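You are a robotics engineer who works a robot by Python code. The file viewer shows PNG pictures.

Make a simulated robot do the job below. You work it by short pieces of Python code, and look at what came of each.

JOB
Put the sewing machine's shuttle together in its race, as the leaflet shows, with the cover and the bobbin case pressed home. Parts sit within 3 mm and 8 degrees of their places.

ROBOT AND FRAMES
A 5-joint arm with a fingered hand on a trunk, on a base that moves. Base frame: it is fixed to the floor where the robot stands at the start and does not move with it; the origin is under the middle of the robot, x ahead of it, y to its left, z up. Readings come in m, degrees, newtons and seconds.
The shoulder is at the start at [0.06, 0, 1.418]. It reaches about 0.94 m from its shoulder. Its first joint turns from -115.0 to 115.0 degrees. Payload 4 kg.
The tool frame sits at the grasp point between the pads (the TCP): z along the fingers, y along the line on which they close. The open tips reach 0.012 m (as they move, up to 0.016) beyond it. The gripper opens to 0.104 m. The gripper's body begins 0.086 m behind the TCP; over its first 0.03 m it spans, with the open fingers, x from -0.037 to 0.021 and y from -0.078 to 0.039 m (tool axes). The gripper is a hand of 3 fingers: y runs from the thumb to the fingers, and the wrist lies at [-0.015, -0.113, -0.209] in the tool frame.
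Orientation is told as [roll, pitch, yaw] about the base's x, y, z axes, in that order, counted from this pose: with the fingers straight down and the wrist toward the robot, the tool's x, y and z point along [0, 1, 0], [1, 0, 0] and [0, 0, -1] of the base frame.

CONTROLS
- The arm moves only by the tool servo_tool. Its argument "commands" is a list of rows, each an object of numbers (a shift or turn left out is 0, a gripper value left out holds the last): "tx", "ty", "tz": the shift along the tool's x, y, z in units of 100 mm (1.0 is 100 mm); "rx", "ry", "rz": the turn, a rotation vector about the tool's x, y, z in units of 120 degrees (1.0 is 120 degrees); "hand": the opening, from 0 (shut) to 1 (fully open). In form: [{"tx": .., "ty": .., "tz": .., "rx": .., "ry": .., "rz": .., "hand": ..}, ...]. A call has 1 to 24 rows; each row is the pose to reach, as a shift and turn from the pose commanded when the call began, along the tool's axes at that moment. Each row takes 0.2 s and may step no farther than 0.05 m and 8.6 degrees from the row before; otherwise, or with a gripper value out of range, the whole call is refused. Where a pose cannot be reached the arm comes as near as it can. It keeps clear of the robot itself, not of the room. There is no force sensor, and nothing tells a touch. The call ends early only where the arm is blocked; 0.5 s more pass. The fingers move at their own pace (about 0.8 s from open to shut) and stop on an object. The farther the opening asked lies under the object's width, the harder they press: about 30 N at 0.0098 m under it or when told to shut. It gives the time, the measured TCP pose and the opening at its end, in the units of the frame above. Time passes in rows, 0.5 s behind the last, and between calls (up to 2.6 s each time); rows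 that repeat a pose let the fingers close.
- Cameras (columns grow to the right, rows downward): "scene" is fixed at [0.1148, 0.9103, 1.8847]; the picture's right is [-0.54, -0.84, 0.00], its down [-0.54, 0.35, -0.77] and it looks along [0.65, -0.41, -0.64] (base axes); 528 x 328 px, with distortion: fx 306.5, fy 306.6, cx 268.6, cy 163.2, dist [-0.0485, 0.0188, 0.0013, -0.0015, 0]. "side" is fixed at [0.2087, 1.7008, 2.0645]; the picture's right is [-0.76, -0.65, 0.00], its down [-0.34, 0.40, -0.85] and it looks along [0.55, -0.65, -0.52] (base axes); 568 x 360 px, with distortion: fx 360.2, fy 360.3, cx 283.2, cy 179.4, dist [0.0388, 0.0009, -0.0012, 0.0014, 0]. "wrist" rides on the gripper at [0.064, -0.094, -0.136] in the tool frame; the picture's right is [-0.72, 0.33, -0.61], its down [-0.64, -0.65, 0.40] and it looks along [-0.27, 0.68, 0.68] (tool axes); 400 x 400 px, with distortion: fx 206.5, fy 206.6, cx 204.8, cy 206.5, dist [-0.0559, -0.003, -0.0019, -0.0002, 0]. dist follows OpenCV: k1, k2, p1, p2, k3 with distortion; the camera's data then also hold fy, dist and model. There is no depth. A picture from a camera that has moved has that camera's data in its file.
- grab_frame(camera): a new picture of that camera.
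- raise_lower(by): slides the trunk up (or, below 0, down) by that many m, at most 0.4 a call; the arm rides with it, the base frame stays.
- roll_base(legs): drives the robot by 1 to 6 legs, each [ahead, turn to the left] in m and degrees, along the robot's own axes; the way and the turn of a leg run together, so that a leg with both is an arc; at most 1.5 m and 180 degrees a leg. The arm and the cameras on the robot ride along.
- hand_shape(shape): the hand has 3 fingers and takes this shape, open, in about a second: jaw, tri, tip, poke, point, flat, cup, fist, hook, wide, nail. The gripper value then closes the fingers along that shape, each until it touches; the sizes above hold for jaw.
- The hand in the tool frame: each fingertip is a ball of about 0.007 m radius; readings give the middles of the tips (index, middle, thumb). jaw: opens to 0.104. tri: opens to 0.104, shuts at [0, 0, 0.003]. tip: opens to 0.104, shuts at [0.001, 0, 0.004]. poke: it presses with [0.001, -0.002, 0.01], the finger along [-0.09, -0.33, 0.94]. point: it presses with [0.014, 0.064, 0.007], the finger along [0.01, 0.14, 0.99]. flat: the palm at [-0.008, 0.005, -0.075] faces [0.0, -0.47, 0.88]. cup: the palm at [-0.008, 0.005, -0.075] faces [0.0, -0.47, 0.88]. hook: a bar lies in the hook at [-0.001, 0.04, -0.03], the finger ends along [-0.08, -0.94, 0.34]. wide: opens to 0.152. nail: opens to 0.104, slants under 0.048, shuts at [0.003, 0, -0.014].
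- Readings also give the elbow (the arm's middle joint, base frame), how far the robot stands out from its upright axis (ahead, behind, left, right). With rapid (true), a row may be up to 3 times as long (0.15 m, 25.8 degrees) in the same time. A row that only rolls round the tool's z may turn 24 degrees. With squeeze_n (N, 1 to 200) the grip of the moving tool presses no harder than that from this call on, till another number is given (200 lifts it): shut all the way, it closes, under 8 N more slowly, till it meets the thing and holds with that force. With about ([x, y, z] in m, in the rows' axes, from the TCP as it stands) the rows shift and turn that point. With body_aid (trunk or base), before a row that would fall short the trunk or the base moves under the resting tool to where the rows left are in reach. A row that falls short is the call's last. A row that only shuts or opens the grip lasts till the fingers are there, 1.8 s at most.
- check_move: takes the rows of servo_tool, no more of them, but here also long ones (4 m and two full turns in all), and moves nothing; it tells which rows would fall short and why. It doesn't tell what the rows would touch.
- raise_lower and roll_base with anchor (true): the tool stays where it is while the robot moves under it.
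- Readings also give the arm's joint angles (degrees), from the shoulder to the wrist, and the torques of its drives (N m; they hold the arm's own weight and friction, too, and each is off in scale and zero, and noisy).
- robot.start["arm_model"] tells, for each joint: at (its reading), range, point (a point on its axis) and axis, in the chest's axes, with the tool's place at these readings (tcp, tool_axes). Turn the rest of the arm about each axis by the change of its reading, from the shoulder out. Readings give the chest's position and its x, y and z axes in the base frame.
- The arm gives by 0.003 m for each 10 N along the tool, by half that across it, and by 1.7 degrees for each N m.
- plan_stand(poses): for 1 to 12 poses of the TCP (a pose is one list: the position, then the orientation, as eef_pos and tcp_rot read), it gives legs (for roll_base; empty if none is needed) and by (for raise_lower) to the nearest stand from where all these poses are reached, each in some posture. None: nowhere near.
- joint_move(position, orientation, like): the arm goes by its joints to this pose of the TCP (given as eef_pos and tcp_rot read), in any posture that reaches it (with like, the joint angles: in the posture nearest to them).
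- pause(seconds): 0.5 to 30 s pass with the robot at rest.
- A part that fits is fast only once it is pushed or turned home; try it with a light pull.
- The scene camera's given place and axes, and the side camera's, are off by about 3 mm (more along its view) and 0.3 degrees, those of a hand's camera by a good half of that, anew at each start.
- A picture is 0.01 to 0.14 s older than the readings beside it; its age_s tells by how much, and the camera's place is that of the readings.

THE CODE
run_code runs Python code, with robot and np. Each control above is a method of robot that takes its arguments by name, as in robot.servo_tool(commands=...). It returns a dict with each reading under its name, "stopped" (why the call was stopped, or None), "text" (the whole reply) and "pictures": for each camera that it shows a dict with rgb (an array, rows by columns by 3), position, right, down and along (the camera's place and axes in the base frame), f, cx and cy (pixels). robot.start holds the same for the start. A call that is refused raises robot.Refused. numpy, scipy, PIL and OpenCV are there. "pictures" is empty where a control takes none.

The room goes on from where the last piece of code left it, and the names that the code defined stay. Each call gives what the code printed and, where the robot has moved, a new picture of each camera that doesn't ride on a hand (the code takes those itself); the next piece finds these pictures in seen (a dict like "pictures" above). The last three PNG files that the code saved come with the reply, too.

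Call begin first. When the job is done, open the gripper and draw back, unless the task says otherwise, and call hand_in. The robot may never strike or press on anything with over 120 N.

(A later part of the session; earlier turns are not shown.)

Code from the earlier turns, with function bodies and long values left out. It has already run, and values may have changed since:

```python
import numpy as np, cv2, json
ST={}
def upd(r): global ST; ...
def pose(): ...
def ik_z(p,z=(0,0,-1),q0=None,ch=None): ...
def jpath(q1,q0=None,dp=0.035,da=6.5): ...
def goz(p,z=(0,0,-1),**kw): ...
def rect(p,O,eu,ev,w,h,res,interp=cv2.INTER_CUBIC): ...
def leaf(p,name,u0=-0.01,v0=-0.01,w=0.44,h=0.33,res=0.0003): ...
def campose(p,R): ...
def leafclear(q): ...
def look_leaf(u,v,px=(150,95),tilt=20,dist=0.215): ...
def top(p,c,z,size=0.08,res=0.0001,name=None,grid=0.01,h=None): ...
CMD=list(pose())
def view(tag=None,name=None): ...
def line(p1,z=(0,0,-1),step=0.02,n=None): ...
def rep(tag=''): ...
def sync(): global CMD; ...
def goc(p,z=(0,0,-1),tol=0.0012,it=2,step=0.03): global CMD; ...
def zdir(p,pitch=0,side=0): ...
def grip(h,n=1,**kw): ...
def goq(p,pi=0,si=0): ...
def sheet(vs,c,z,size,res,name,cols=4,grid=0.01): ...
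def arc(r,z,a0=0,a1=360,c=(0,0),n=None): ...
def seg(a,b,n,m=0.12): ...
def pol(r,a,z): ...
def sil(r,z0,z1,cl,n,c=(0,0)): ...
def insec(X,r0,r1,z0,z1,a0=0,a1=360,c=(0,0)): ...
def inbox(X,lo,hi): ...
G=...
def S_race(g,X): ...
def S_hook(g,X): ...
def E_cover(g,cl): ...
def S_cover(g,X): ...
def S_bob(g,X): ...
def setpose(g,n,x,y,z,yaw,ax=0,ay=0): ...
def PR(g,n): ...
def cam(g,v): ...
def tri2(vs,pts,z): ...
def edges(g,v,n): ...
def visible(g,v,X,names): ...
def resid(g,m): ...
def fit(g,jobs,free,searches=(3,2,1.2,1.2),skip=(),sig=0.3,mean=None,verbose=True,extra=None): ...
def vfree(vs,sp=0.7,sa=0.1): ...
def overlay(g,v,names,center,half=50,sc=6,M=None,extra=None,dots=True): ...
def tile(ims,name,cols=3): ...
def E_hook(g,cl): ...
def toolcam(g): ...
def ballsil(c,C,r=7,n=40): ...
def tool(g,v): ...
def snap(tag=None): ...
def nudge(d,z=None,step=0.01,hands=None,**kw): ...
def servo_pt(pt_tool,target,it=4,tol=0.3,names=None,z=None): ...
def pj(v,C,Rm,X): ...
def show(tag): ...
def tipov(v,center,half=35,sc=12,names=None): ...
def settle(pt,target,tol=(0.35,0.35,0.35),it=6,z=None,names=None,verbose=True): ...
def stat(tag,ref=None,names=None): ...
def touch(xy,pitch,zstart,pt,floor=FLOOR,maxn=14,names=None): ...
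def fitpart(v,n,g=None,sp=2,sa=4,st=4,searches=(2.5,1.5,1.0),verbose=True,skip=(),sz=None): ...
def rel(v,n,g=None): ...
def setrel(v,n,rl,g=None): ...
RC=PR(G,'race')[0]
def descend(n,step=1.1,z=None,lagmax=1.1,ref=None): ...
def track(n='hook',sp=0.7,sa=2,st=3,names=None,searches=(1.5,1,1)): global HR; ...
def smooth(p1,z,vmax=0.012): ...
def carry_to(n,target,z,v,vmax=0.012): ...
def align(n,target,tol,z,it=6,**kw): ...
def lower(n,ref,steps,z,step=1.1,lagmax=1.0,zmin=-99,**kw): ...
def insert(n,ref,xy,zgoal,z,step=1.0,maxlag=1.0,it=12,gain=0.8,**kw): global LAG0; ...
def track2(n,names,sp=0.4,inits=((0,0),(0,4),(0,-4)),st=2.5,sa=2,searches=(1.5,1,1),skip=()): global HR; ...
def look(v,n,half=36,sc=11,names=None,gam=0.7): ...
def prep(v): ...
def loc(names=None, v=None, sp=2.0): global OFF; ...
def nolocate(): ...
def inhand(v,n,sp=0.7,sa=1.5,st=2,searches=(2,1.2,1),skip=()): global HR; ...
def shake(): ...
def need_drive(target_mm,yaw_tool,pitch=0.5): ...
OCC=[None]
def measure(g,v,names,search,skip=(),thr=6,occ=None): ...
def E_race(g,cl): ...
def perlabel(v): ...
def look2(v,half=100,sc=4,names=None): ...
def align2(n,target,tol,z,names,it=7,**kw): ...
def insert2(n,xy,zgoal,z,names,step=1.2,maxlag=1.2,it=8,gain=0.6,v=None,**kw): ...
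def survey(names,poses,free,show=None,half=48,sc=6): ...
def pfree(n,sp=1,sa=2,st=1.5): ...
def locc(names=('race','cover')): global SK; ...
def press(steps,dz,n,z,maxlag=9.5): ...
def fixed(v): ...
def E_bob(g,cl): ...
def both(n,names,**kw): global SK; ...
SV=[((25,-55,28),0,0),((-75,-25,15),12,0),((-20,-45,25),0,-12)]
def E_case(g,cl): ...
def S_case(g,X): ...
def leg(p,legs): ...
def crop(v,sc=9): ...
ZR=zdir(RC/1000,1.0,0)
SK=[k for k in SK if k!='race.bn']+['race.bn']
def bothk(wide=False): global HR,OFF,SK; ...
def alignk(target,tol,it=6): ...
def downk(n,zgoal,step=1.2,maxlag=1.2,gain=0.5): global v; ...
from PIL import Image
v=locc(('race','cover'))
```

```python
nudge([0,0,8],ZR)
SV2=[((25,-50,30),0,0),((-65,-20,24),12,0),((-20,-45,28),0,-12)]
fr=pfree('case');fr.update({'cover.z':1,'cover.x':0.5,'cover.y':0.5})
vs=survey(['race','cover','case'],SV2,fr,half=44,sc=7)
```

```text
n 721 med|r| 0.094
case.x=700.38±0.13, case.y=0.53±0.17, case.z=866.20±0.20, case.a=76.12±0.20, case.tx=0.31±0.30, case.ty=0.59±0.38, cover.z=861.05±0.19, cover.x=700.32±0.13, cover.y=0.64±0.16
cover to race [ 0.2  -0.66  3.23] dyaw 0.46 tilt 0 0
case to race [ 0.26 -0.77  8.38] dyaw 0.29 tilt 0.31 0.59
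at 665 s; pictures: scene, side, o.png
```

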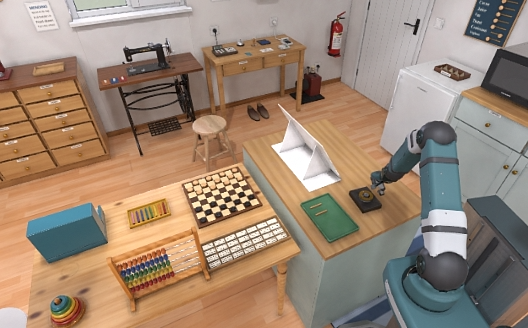

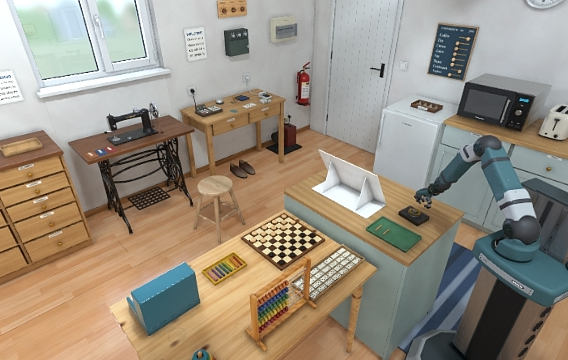

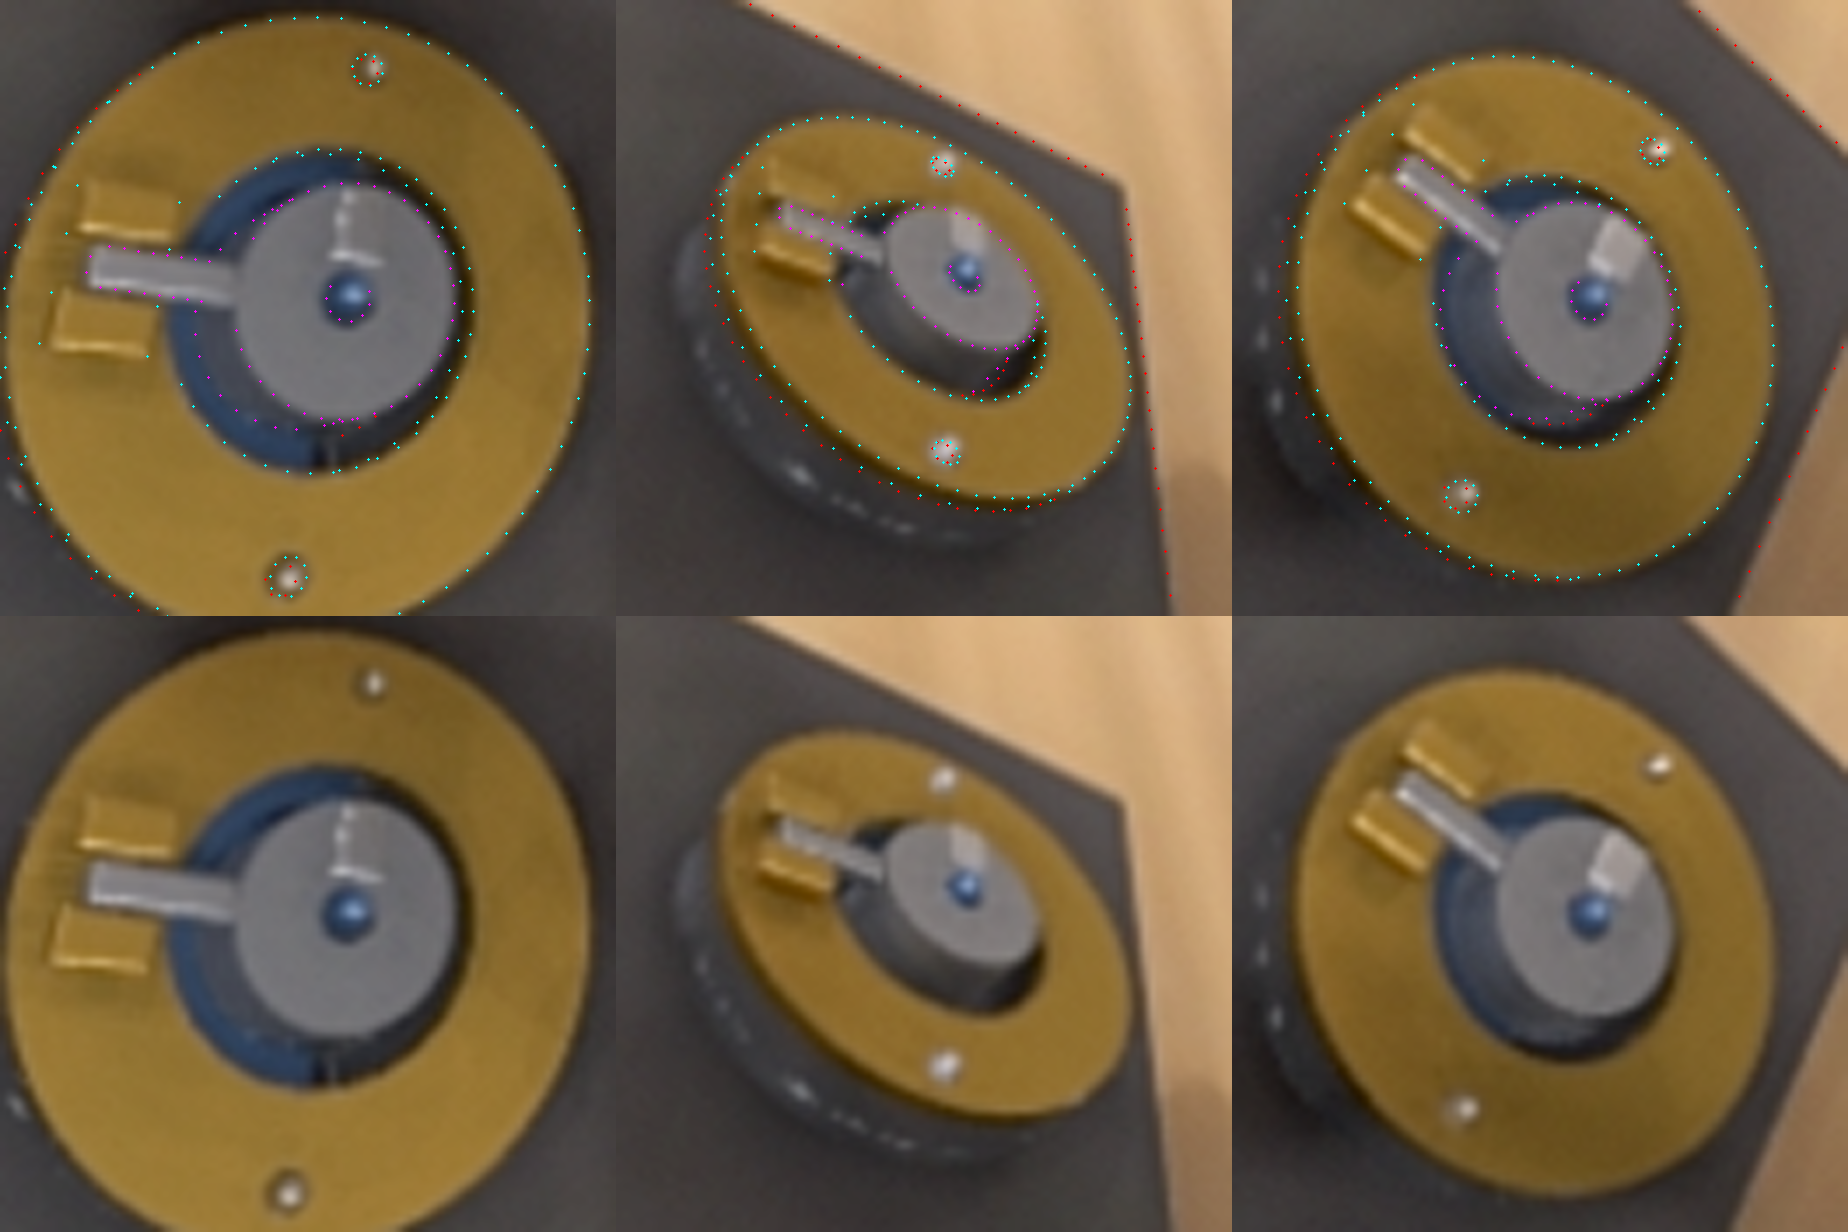

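```python
BASE_SURV=dict(G);vs_before=vs
goq(tuple((RC+np.array([2.5,-4,42]))/1000),1.0,0)
upd(robot.hand_shape(shape='tip'));grip(0.0,4,squeeze_n=6);upd(robot.pause(seconds=0.5))
print(ST['fingertips'],ST['eef_pos'],ST['opening'])
v=locc(('race','cover','case'));p,R=v['T']
PIN=np.array([0.5,0.5,13.0])
print('tips',np.round(p+R@PIN-PR(G,'case')[0],2),v['tq'])
pp,RR=pose();print([np.round(RR.T@(np.array(t)-pp)*1000,1) for t in ST['fingertips']] if not isinstance(ST['fingertips'],dict) else ST['fingertips'])
look2(v,half=70,sc=6,names=['race','cover','case'])
```

```text
[[0.0017, 0.0023, 0.0035], [-0.009, -0.0035, -0.0542], [-0.0002, -0.0081, 0.003]] [0.7032, -0.0025, 0.9024] 0.0
tips [-0.53 -1.26 21.72] [ -0.29 -19.71  -4.41  -0.86   0.08]
[array([-408.4, -584.4,  889.8]), array([-419.4, -590.5,  947.4]), array([-418. , -579.8,  890.4])]
at 673 s; pictures: scene, side, o.png
```

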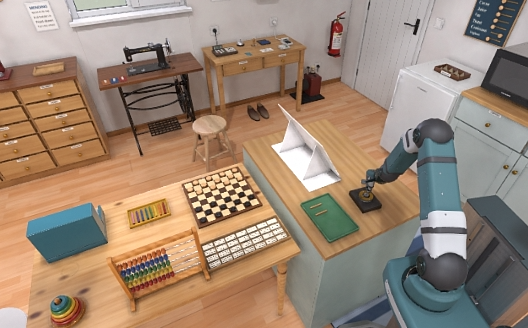

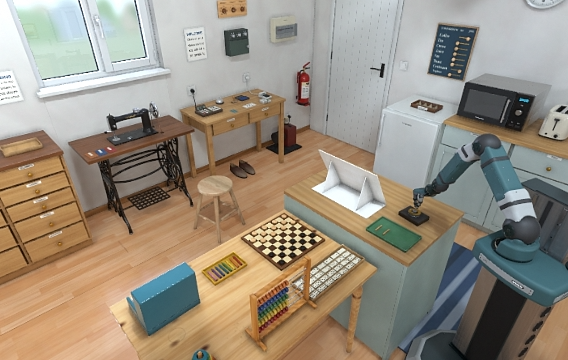

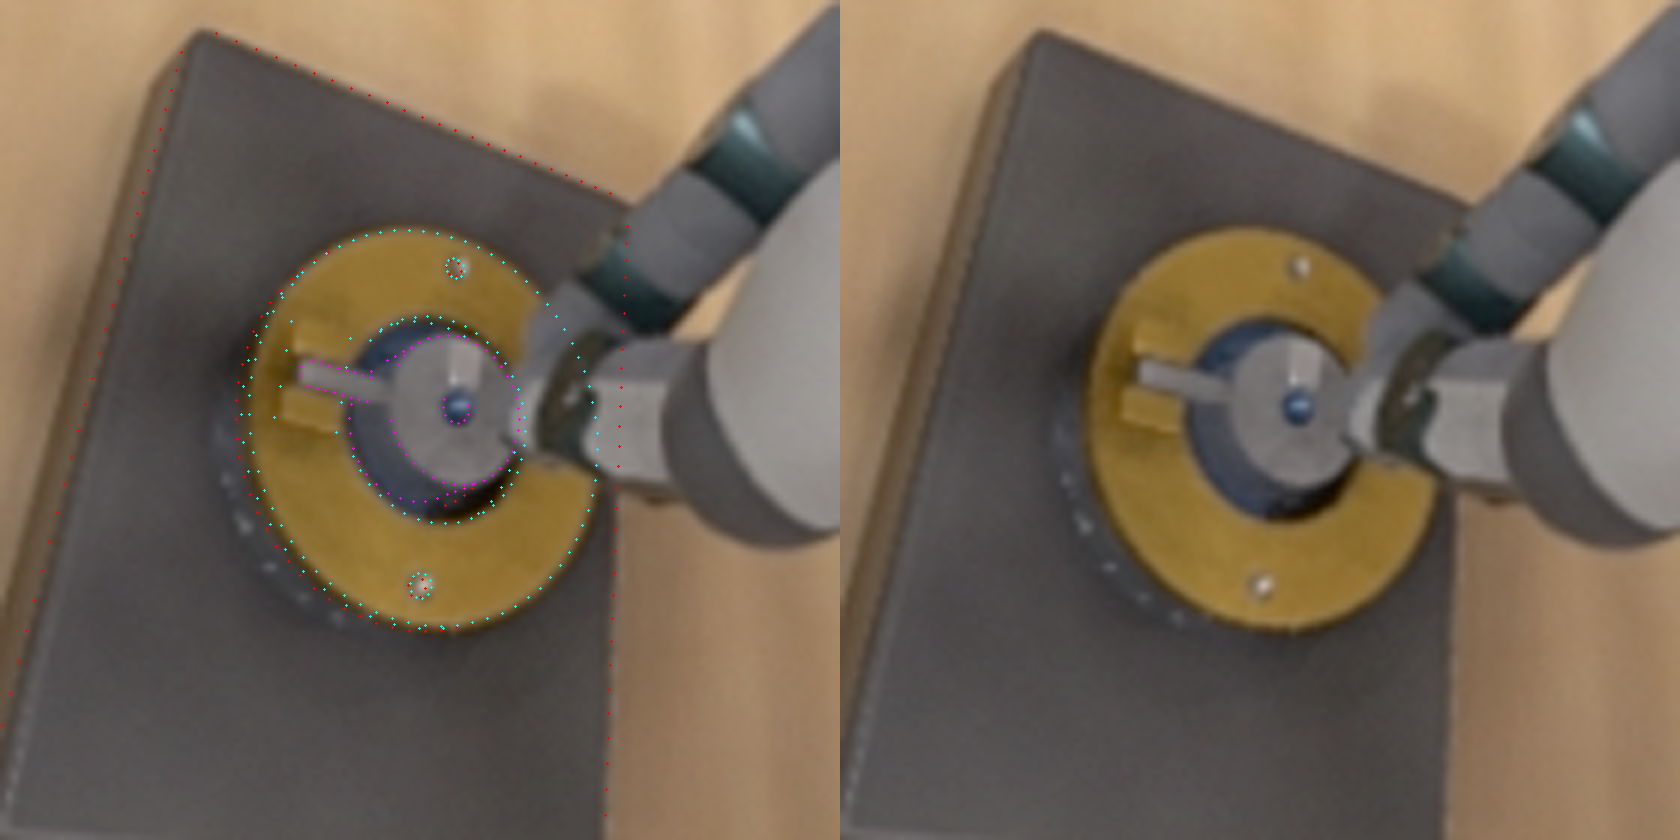

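```python
grip(0.02,4,squeeze_n=40);upd(robot.pause(seconds=0.5))
ft=np.array(ST['fingertips'])*1000;print(ft,ST['opening'])
mid=(ft[0]+ft[2])/2
PIN=np.array([mid[0],mid[1]+0.5,12.5])
def tipsoff():
    global v
    v=locc(('race','cover','case'));p,R=v['T'];return p+R@PIN-PR(G,'case')[0]
for zt in (12,6,3):
    e=tipsoff();print(np.round(e,2))
    nudge(np.array([0,0,zt])-e,ZR,step=0.004)
e=tipsoff();print(np.round(e,2),v['tq'])
look2(v,half=50,sc=8,names=['race','cover','case'])
```

```text
[[  1.2   4.9   3.8]
 [ -9.1  -4.4 -46.7]
 [ -0.3  -9.2   3.9]] 0.0
[-2.28 -0.06 22.14]
[ 0.26 -0.78 11.9 ]
[-0.27  0.77  5.43]
[-0.02 -0.78  2.98] [ -0.04 -19.48  -4.34  -0.93   0.07]
at 687 s; pictures: scene, side, o.png
```

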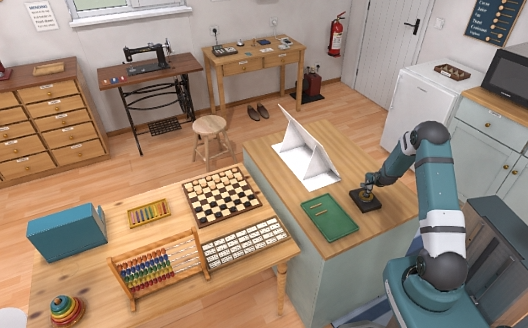

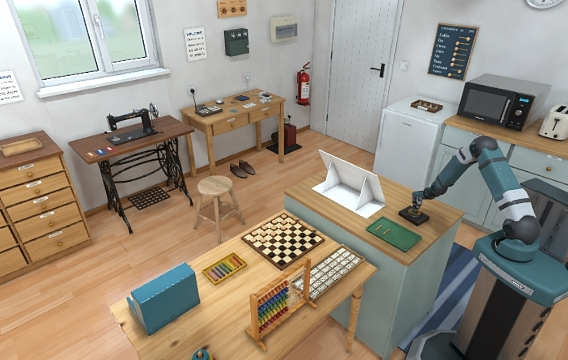

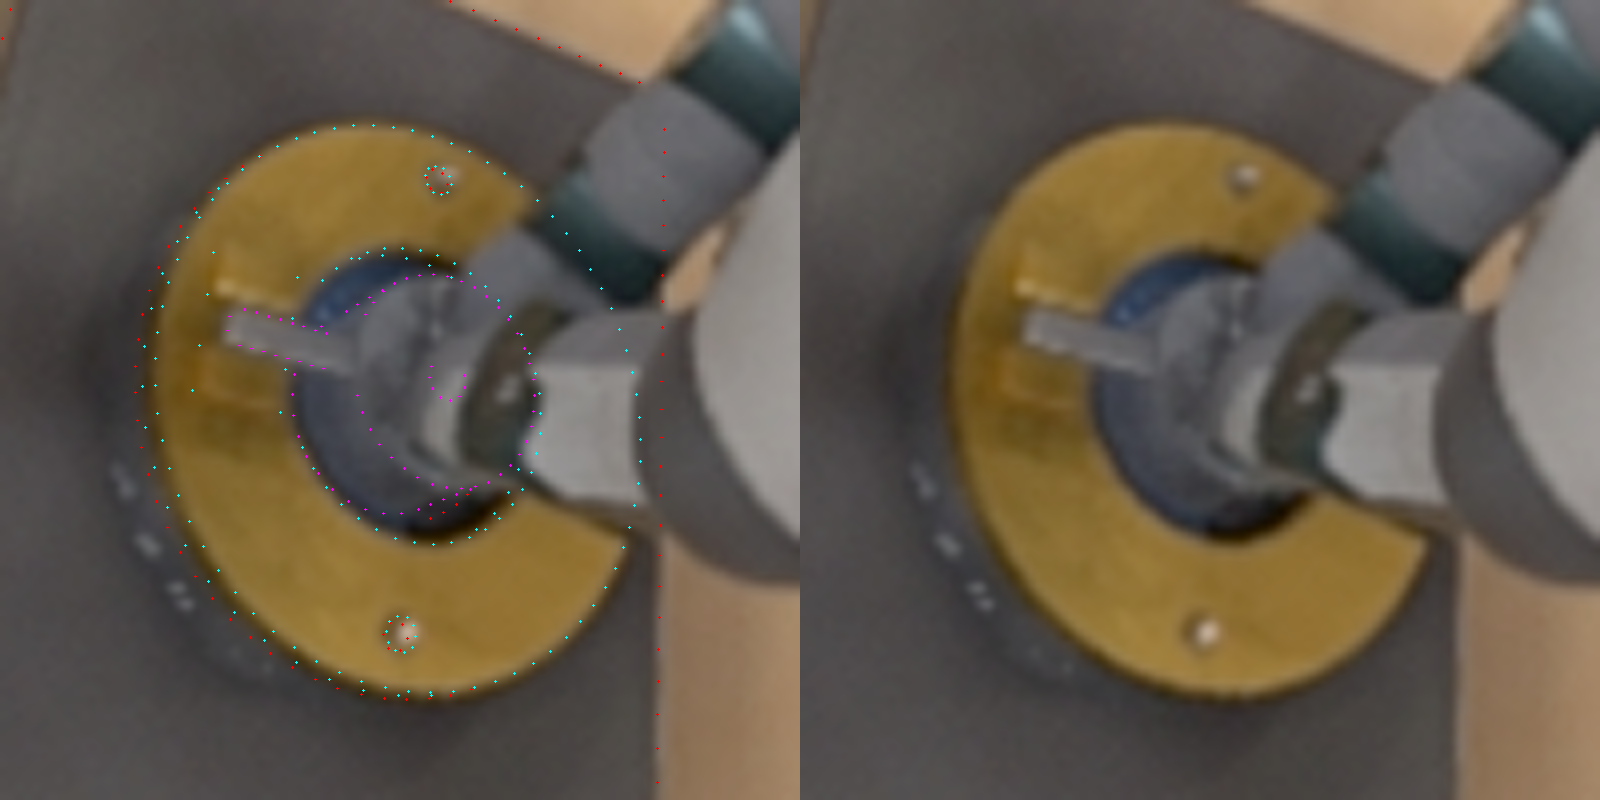

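```python
base=v['tq'].copy();LAG0=v['T'][0][2]-CMD[0][2]*1000;print(LAG0,np.round(PR(G,'case')[0]-RC,2))
nudge([0,0.5,0],ZR)
v=press(7,1.5,'case',ZR,maxlag=5.5)
print(np.array(ST['fingertips'])*1000)
look2(v,half=50,sc=8,names=['race','cover','case'])
```

```text
0.3583464566826251 [ 0.26 -0.77  8.38]
tips [-0.58 -0.59  9.7 ] lag -0.16 ~N -1 dtq [-0.13 -0.13  0.48  0.08  0.  ] case z 8.04 open 0.0 pitch -1.1
tips [-0.61 -0.45  9.67] lag 1.31 ~N 4 dtq [-0.17  0.06  0.5   0.31  0.01] case z 7.83 open 0.0016 pitch -1.1
tips [-0.71 -0.55  9.17] lag 2.31 ~N 8 dtq [-0.25  3.01  1.29  0.88 -0.03] case z 7.54 open 0.0041 pitch -1.2
tips [-0.25 -0.58  9.54] lag 4.18 ~N 14 dtq [-0.4   3.15  1.97  1.18 -0.05] case z 7.56 open 0.0034 pitch -1.2
tips [-0.43 -0.39  9.58] lag 5.72 ~N 19 dtq [-0.58  5.44  2.88  1.62 -0.09] case z 7.46 open 0.0032 pitch -1.2
[[  1.3   8.    4.1]
 [ -9.1  -4.4 -46.7]
 [ -0.2  -8.9   3.4]]
at 693 s; pictures: scene, side, o.png
```

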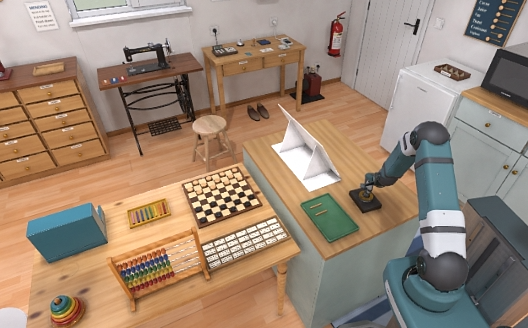

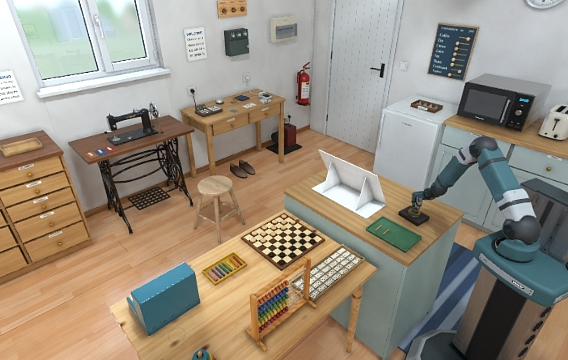

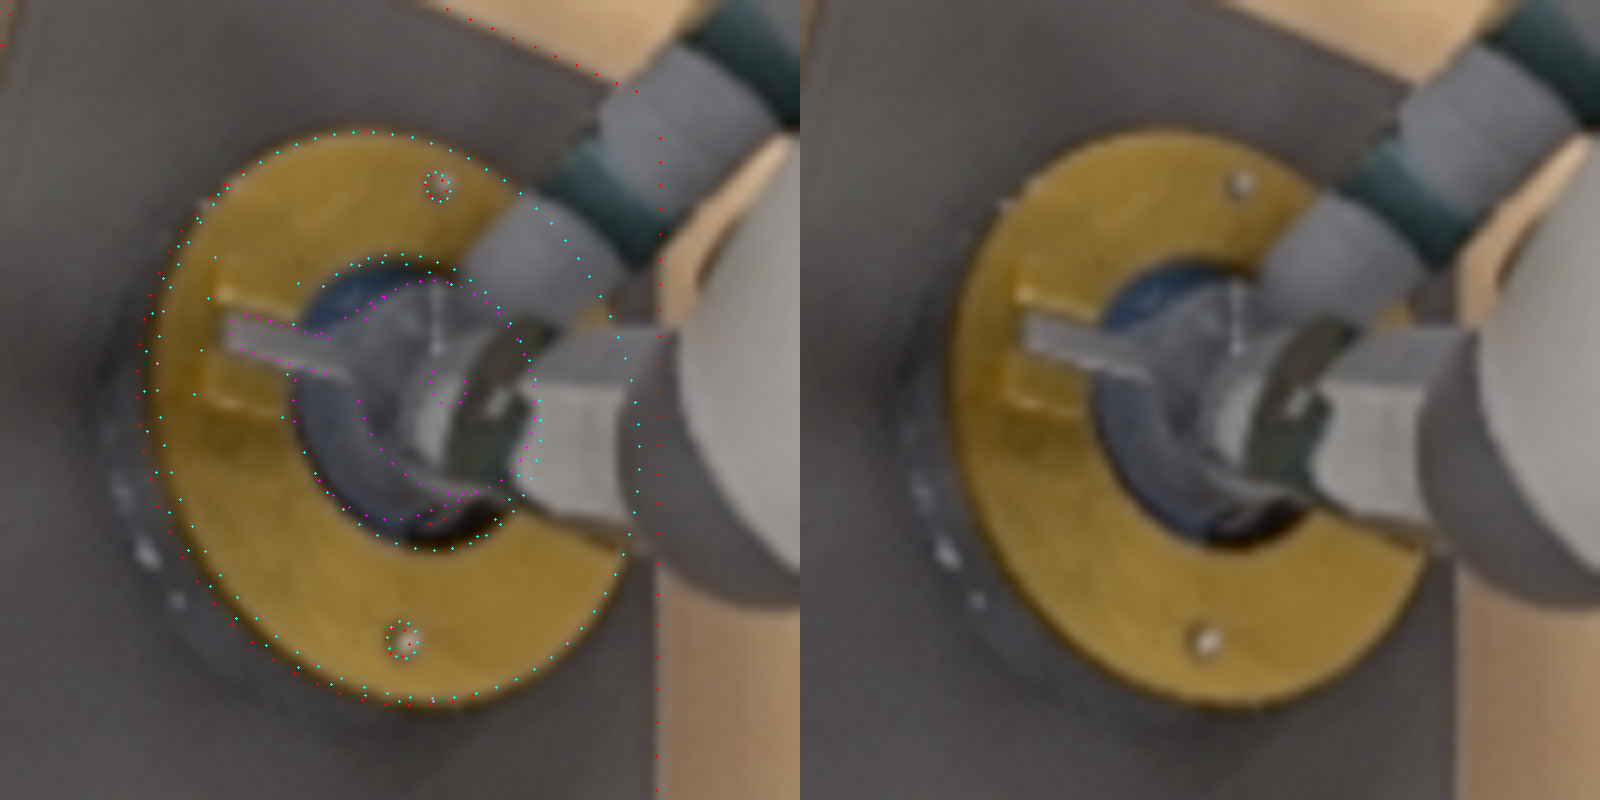

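```python
v=press(4,1.5,'case',ZR,maxlag=10)
print(np.array(ST['fingertips'])*1000)
upd(robot.pause(seconds=1.0))
look2(v,half=50,sc=8,names=['race','cover','case'])
nudge([0,0,12],ZR,step=0.003);nudge([0,0,24],ZR,step=0.008)
fr=pfree('case');fr.update({'cover.z':1,'cover.x':0.5,'cover.y':0.5})
Image.open('o.png').save('p.png')
vs=survey(['race','cover','case'],[((25,-50,34),0,0),((-65,-20,28),12,0),((-20,-45,32),0,-12)],fr,half=44,sc=7)
print('case-cover',np.round(PR(G,'case')[0]-PR(G,'cover')[0],2))
```

```text
tips [-0.38 -0.42  9.36] lag 7.0 ~N 23 dtq [-0.44  8.47  3.97  2.16 -0.15] case z 7.49 open 0.0041 pitch -1.3
tips [-0.14 -0.37  9.59] lag 8.73 ~N 29 dtq [-0.88 10.34  4.3   2.49 -0.29] case z 7.45 open 0.0031 pitch -1.3
tips [ 0.2  -0.62  9.53] lag 10.17 ~N 34 dtq [-0.93 10.57  4.95  2.73 -0.19] case z 7.62 open 0.0031 pitch -1.3
[[  1.3   8.    4.1]
 [ -9.1  -4.4 -46.7]
 [ -0.2  -8.9   3.4]]
n 719 med|r| 0.09
case.x=700.59±0.13, case.y=0.16±0.17, case.z=865.75±0.21, case.a=76.07±0.20, case.tx=0.40±0.32, case.ty=0.68±0.38, cover.z=860.66±0.20, cover.x=700.52±0.13, cover.y=0.31±0.17
cover to race [ 0.4  -1.    2.84] dyaw 0.46 tilt 0 0
case to race [ 0.47 -1.14  7.93] dyaw 0.23 tilt 0.4 0.68
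case-cover [ 0.06 -0.14  5.09]
at 703 s; pictures: scene, side, p.png, o.png
```

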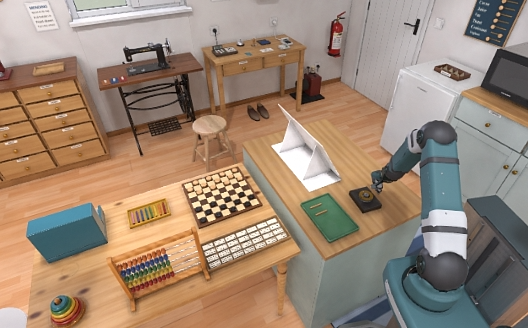

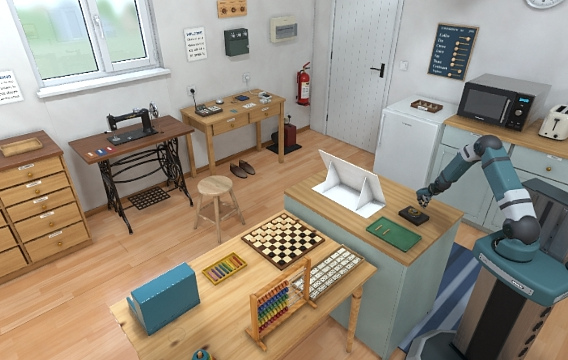

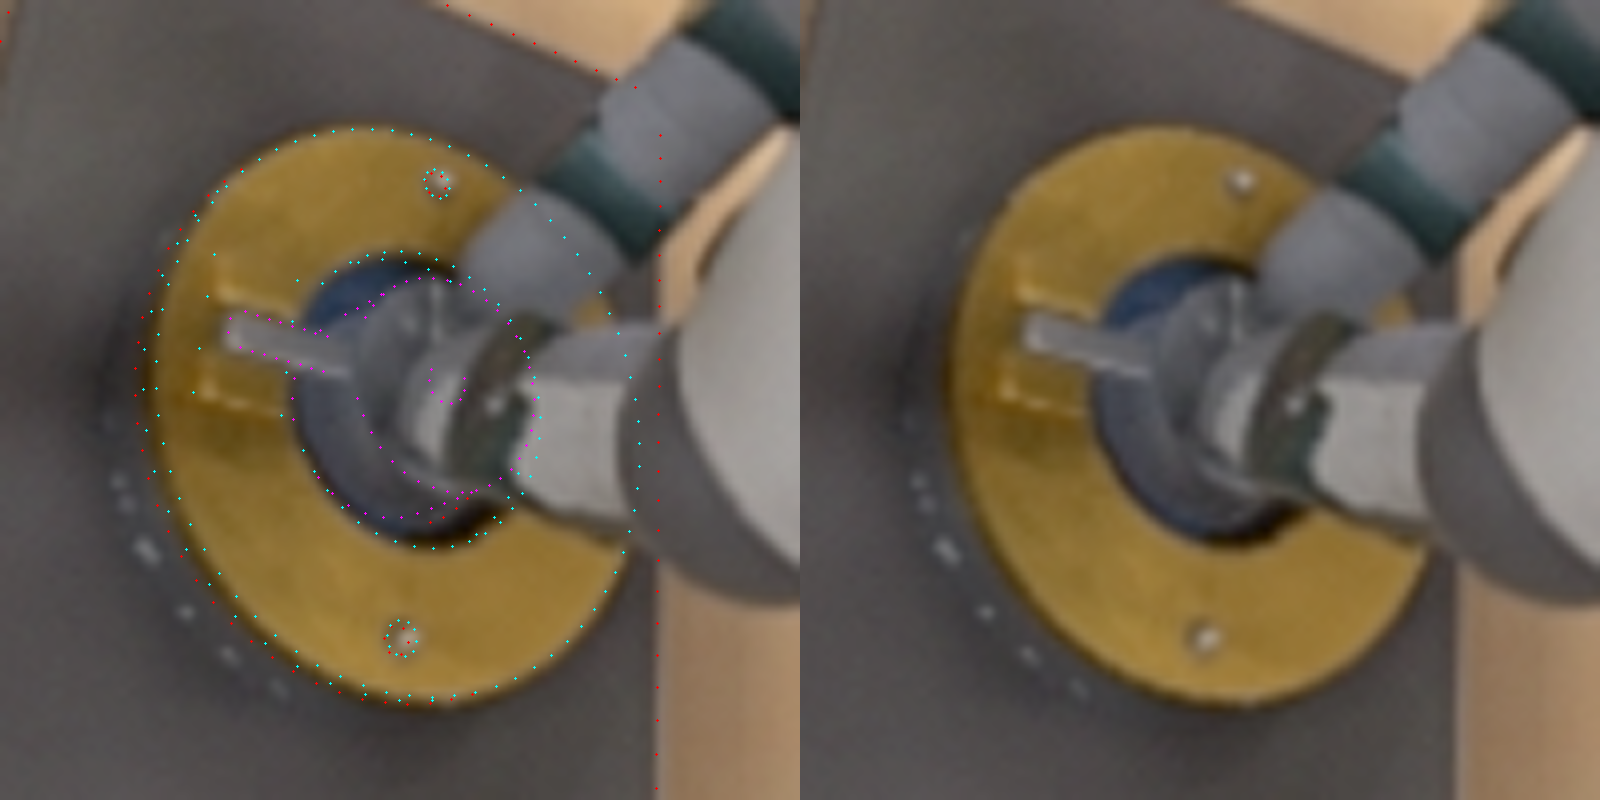

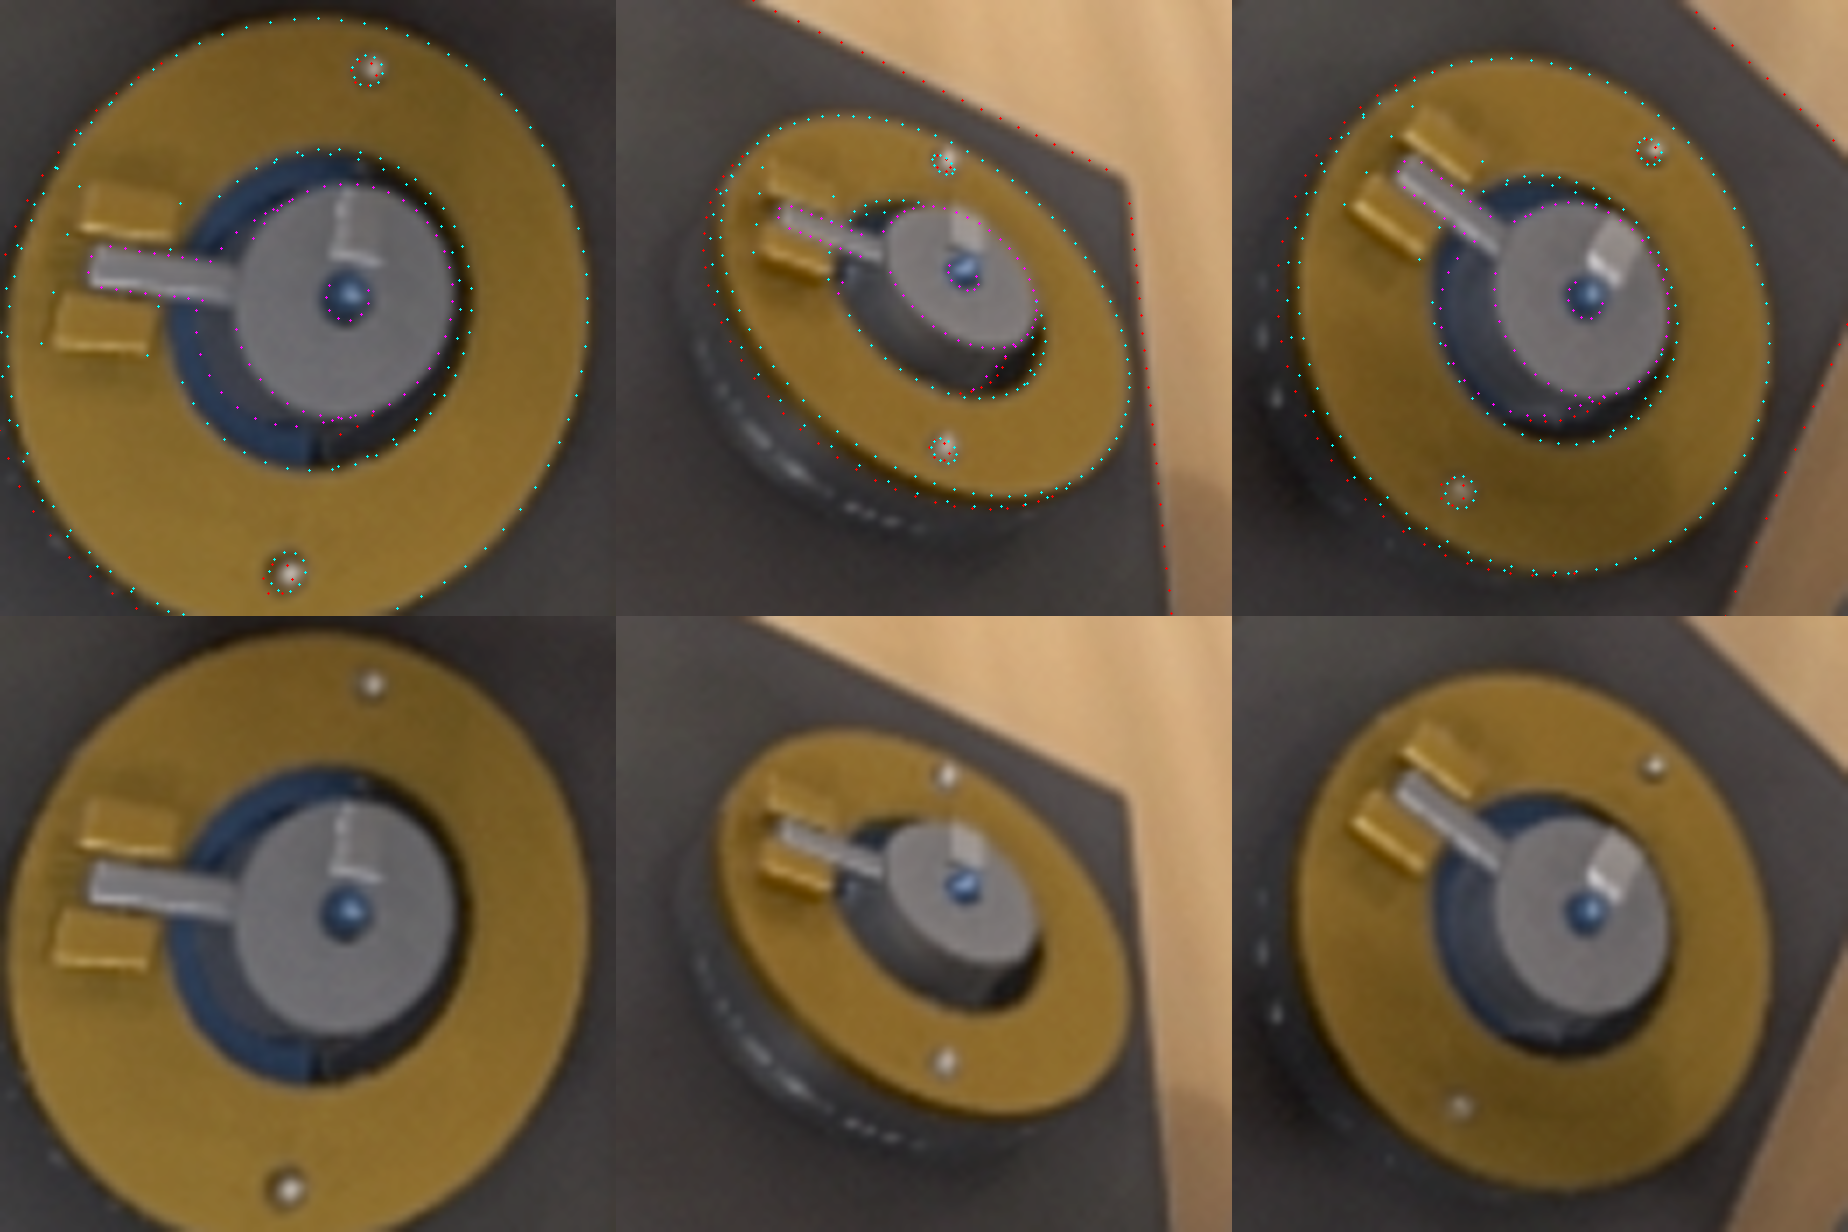

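```python
goq(tuple((RC+np.array([2.5,-4,40]))/1000),1.0,0)
upd(robot.hand_shape(shape='nail'));grip(0.24,5,squeeze_n=4);upd(robot.pause(seconds=0.5))
print(ST['opening'],np.array(ST['fingertips'])*1000)
PN=np.array([3.0,0.5,-8.0])
def noff():
    global v
    v=locc(('race','cover','case'));p,R=v['T'];return p+R@PN-PR(G,'case')[0]
for zt in (16,8,4,2):
    e=noff();print(np.round(e,2),v['tq'])
    nudge(np.array([0,0,zt])-e,ZR,step=0.005)
e=noff();print(np.round(e,2),v['tq'])
look2(v,half=50,sc=8,names=['race','cover','case'])
```

```text
0.0256 [[  2.1  19.6 -13.9]
 [ -9.1  -4.4 -46.7]
 [  2.2 -20.6 -15.4]]
[ 0.17  1.09 40.48] [ -0.29 -20.16  -3.92  -0.84   0.1 ]
[-0.08  0.28 15.33] [ -0.38 -20.13  -4.19  -0.96   0.08]
[0.3  0.02 8.52] [ -0.24 -20.51  -3.94  -1.01   0.03]
[ 0.58 -0.37  3.8 ] [ -0.2  -20.03  -3.64  -0.99   0.07]
[-1.31 -0.43  1.82] [ -0.19 -20.71  -4.05  -0.96   0.12]
at 713 s; pictures: scene, side, o.png
```

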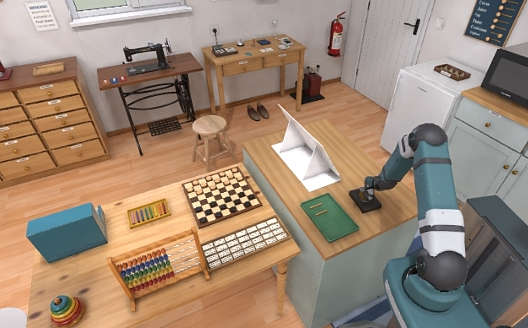

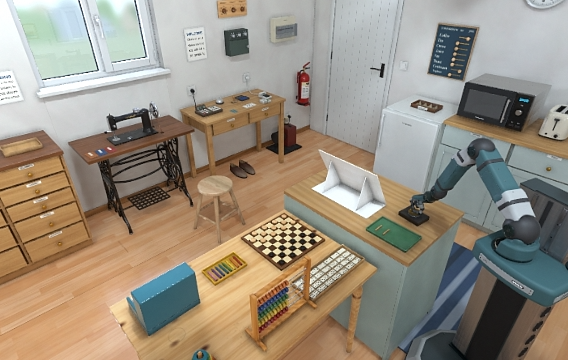

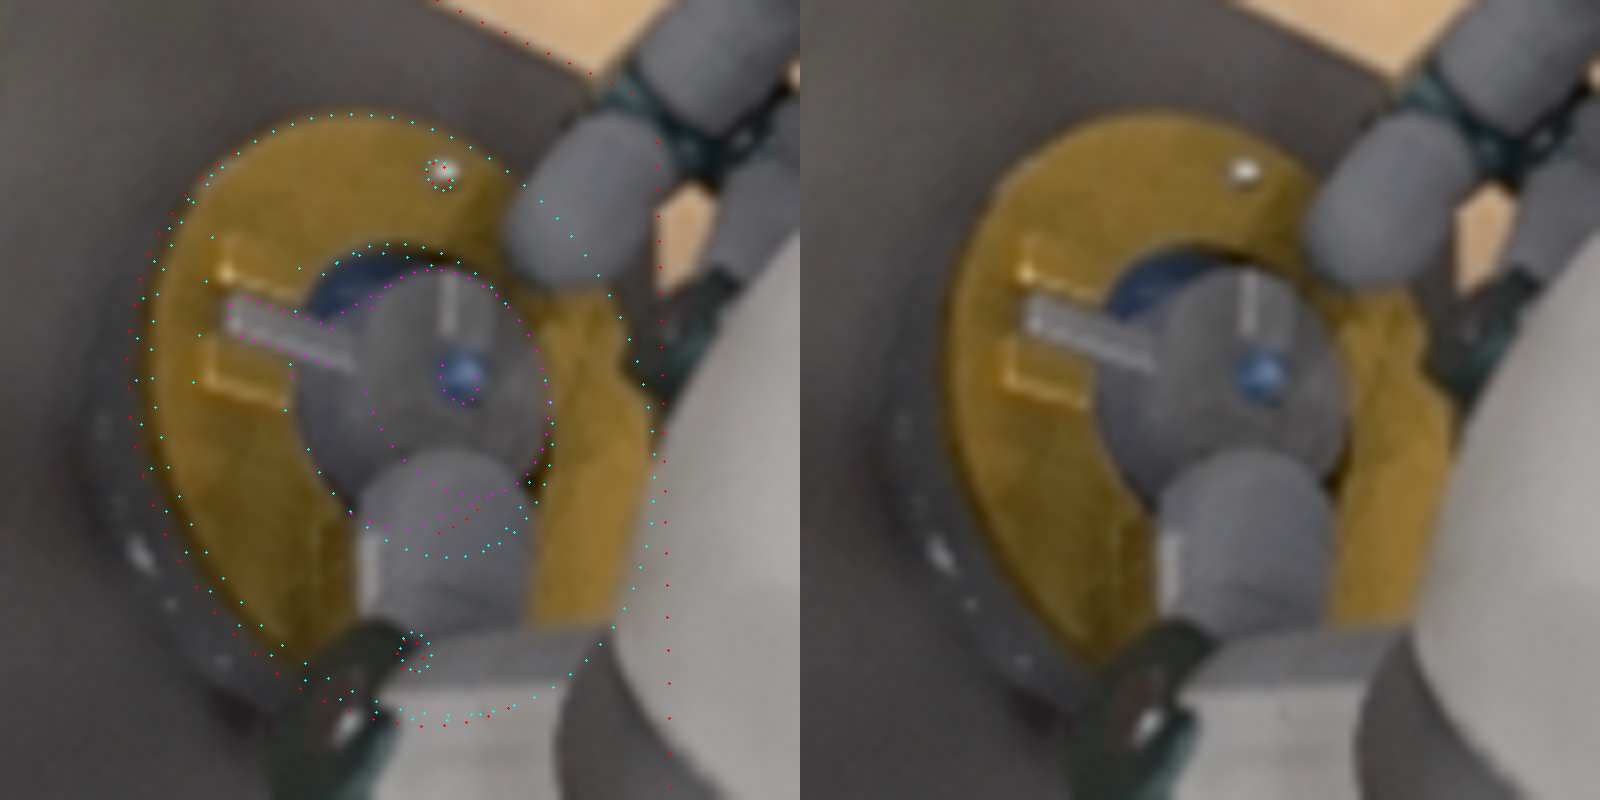

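```python
nudge([1.0,0.3,-1.5],ZR);e=noff();print(np.round(e,2),v['tq'])
if np.linalg.norm(e[:2])>0.8:
    nudge([-0.6*e[0],-0.6*e[1],0],ZR);e=noff();print(np.round(e,2),v['tq'])
grip(0.0,8,squeeze_n=4);upd(robot.pause(seconds=0.6));e=noff();print('closed',ST['opening'],np.round(e,2),v['tq'])
LAG0=v['T'][0][2]-CMD[0][2]*1000
VV=[v]
def casez(v):
    OCC[0]=['race','cover','case'];g=dict(G);fit(g,[(v,['case'])],{'case.z':3},searches=(2.5,1.5,1),skip=SK,verbose=False);OCC[0]=None
    return round(g['case.z']-G['cover.z'],2)
print('case-cover',casez(v))
for i in range(3):
    nudge([0,0,1.0],ZR);e=noff();VV.append(v)
    print(np.round(e,2),'lag',round(v['T'][0][2]-CMD[0][2]*1000-LAG0,2),v['tq'],'case-cover',casez(v),ST['opening'],ST['eef_pos'])
    if v['T'][0][2]-CMD[0][2]*1000-LAG0<-1.8: break
gam=lambda v:{**v,'rgb':np.clip((v['rgb']/255.)**0.7*270,0,255).astype(np.uint8)}
tile([overlay(G,gam(x),['race','cover','case'],RC,44,9) for x in (VV[0],VV[-1])],'o.png',2)
```

```text
[-0.28  0.6   0.16] [ -0.46 -20.3   -4.01  -0.96   0.07]
closed 0.018 [-0.4   0.52  0.63] [ -0.34 -20.18  -3.91  -0.97   0.1 ]
case-cover 5.03
[-0.46  0.61  1.  ] lag -0.63 [ -0.24 -21.94  -4.11  -1.1    0.12] case-cover 5.06 0.0177 [0.7014, -0.0031, 0.8596]
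[-0.5   0.62  1.26] lag -1.37 [ -0.4  -22.39  -4.3   -1.28   0.12] case-cover 4.94 0.0179 [0.7008, -0.0033, 0.8601]
[-0.41  0.47  3.69] lag 0.06 [ -0.43 -20.76  -3.7   -0.8    0.05] case-cover 5.26 0.0173 [0.7014, -0.0024, 0.862]
at 718 s; pictures: scene, side, o.png
```

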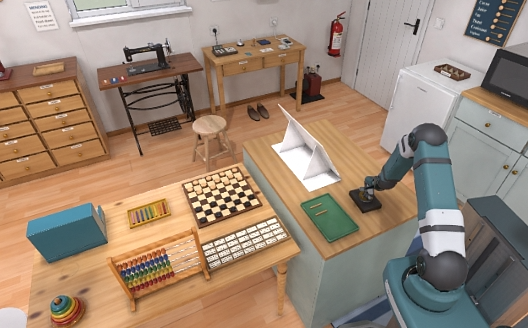

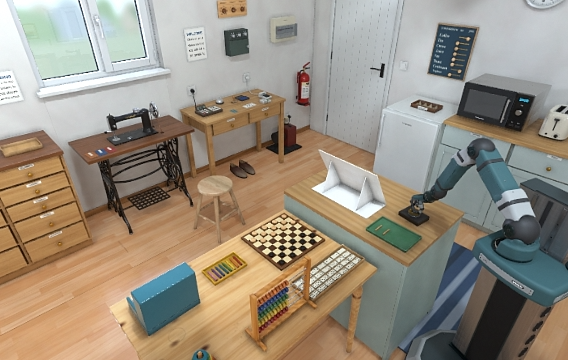

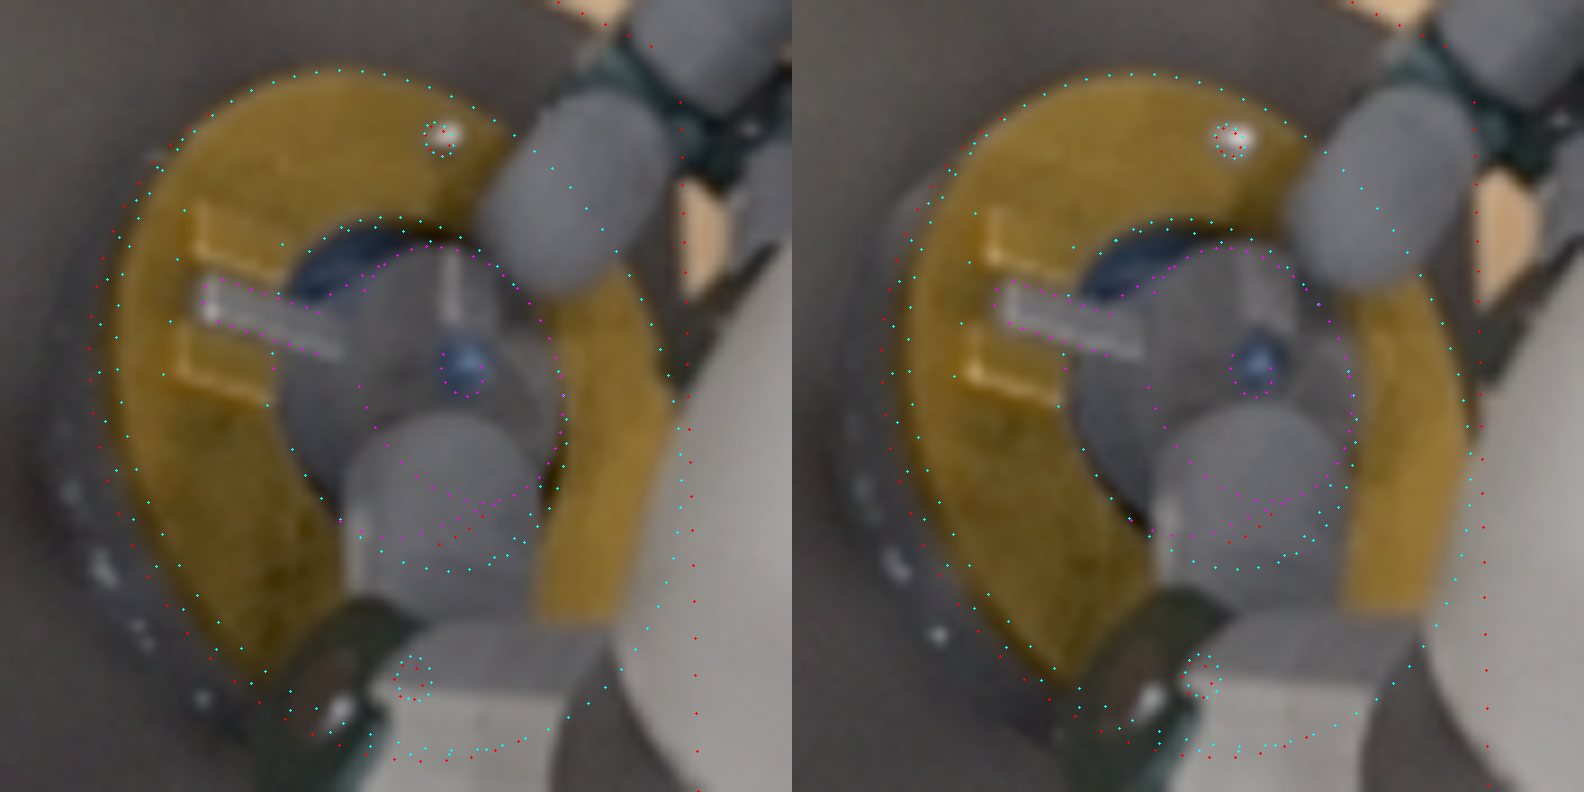

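```python
def casez2(v,z0s=(0,1,2,3)):
    out=[]
    for z0 in z0s:
        OCC[0]=['race','cover','case'];g=dict(G);g['case.z']+=z0;fit(g,[(v,['case'])],{'case.z':3},searches=(1.2,1,1),skip=SK,verbose=False);OCC[0]=None
        out.append(round(g['case.z']-G['cover.z'],2))
    return out
for x in VV: print(casez2(x))
e=noff();print(e,casez2(v),v['tq'])
ims=[top(fixed(x),((RC[0]+3)/1000,(RC[1]+8)/1000),(G['case.z'])/1000,0.044,0.0001,grid=0.005) for x in VV]
Image.fromarray(np.hstack([np.clip((i/255.)**0.7*290,0,255).astype(np.uint8) for i in ims])).save('t.png')
```

```text
[np.float64(5.01), np.float64(5.03), np.float64(7.51), np.float64(7.58)]
[np.float64(5.03), np.float64(5.04), np.float64(7.47), np.float64(7.52)]
[np.float64(4.92), np.float64(4.97), np.float64(7.65), np.float64(7.76)]
[np.float64(5.16), np.float64(5.3), np.float64(6.87), np.float64(7.35)]
[-0.4119  0.4422  3.6654] [np.float64(5.16), np.float64(5.32), np.float64(6.66), np.float64(7.43)] [ -0.43 -20.76  -3.7   -0.8    0.05]
at 718 s; pictures: t.png
```

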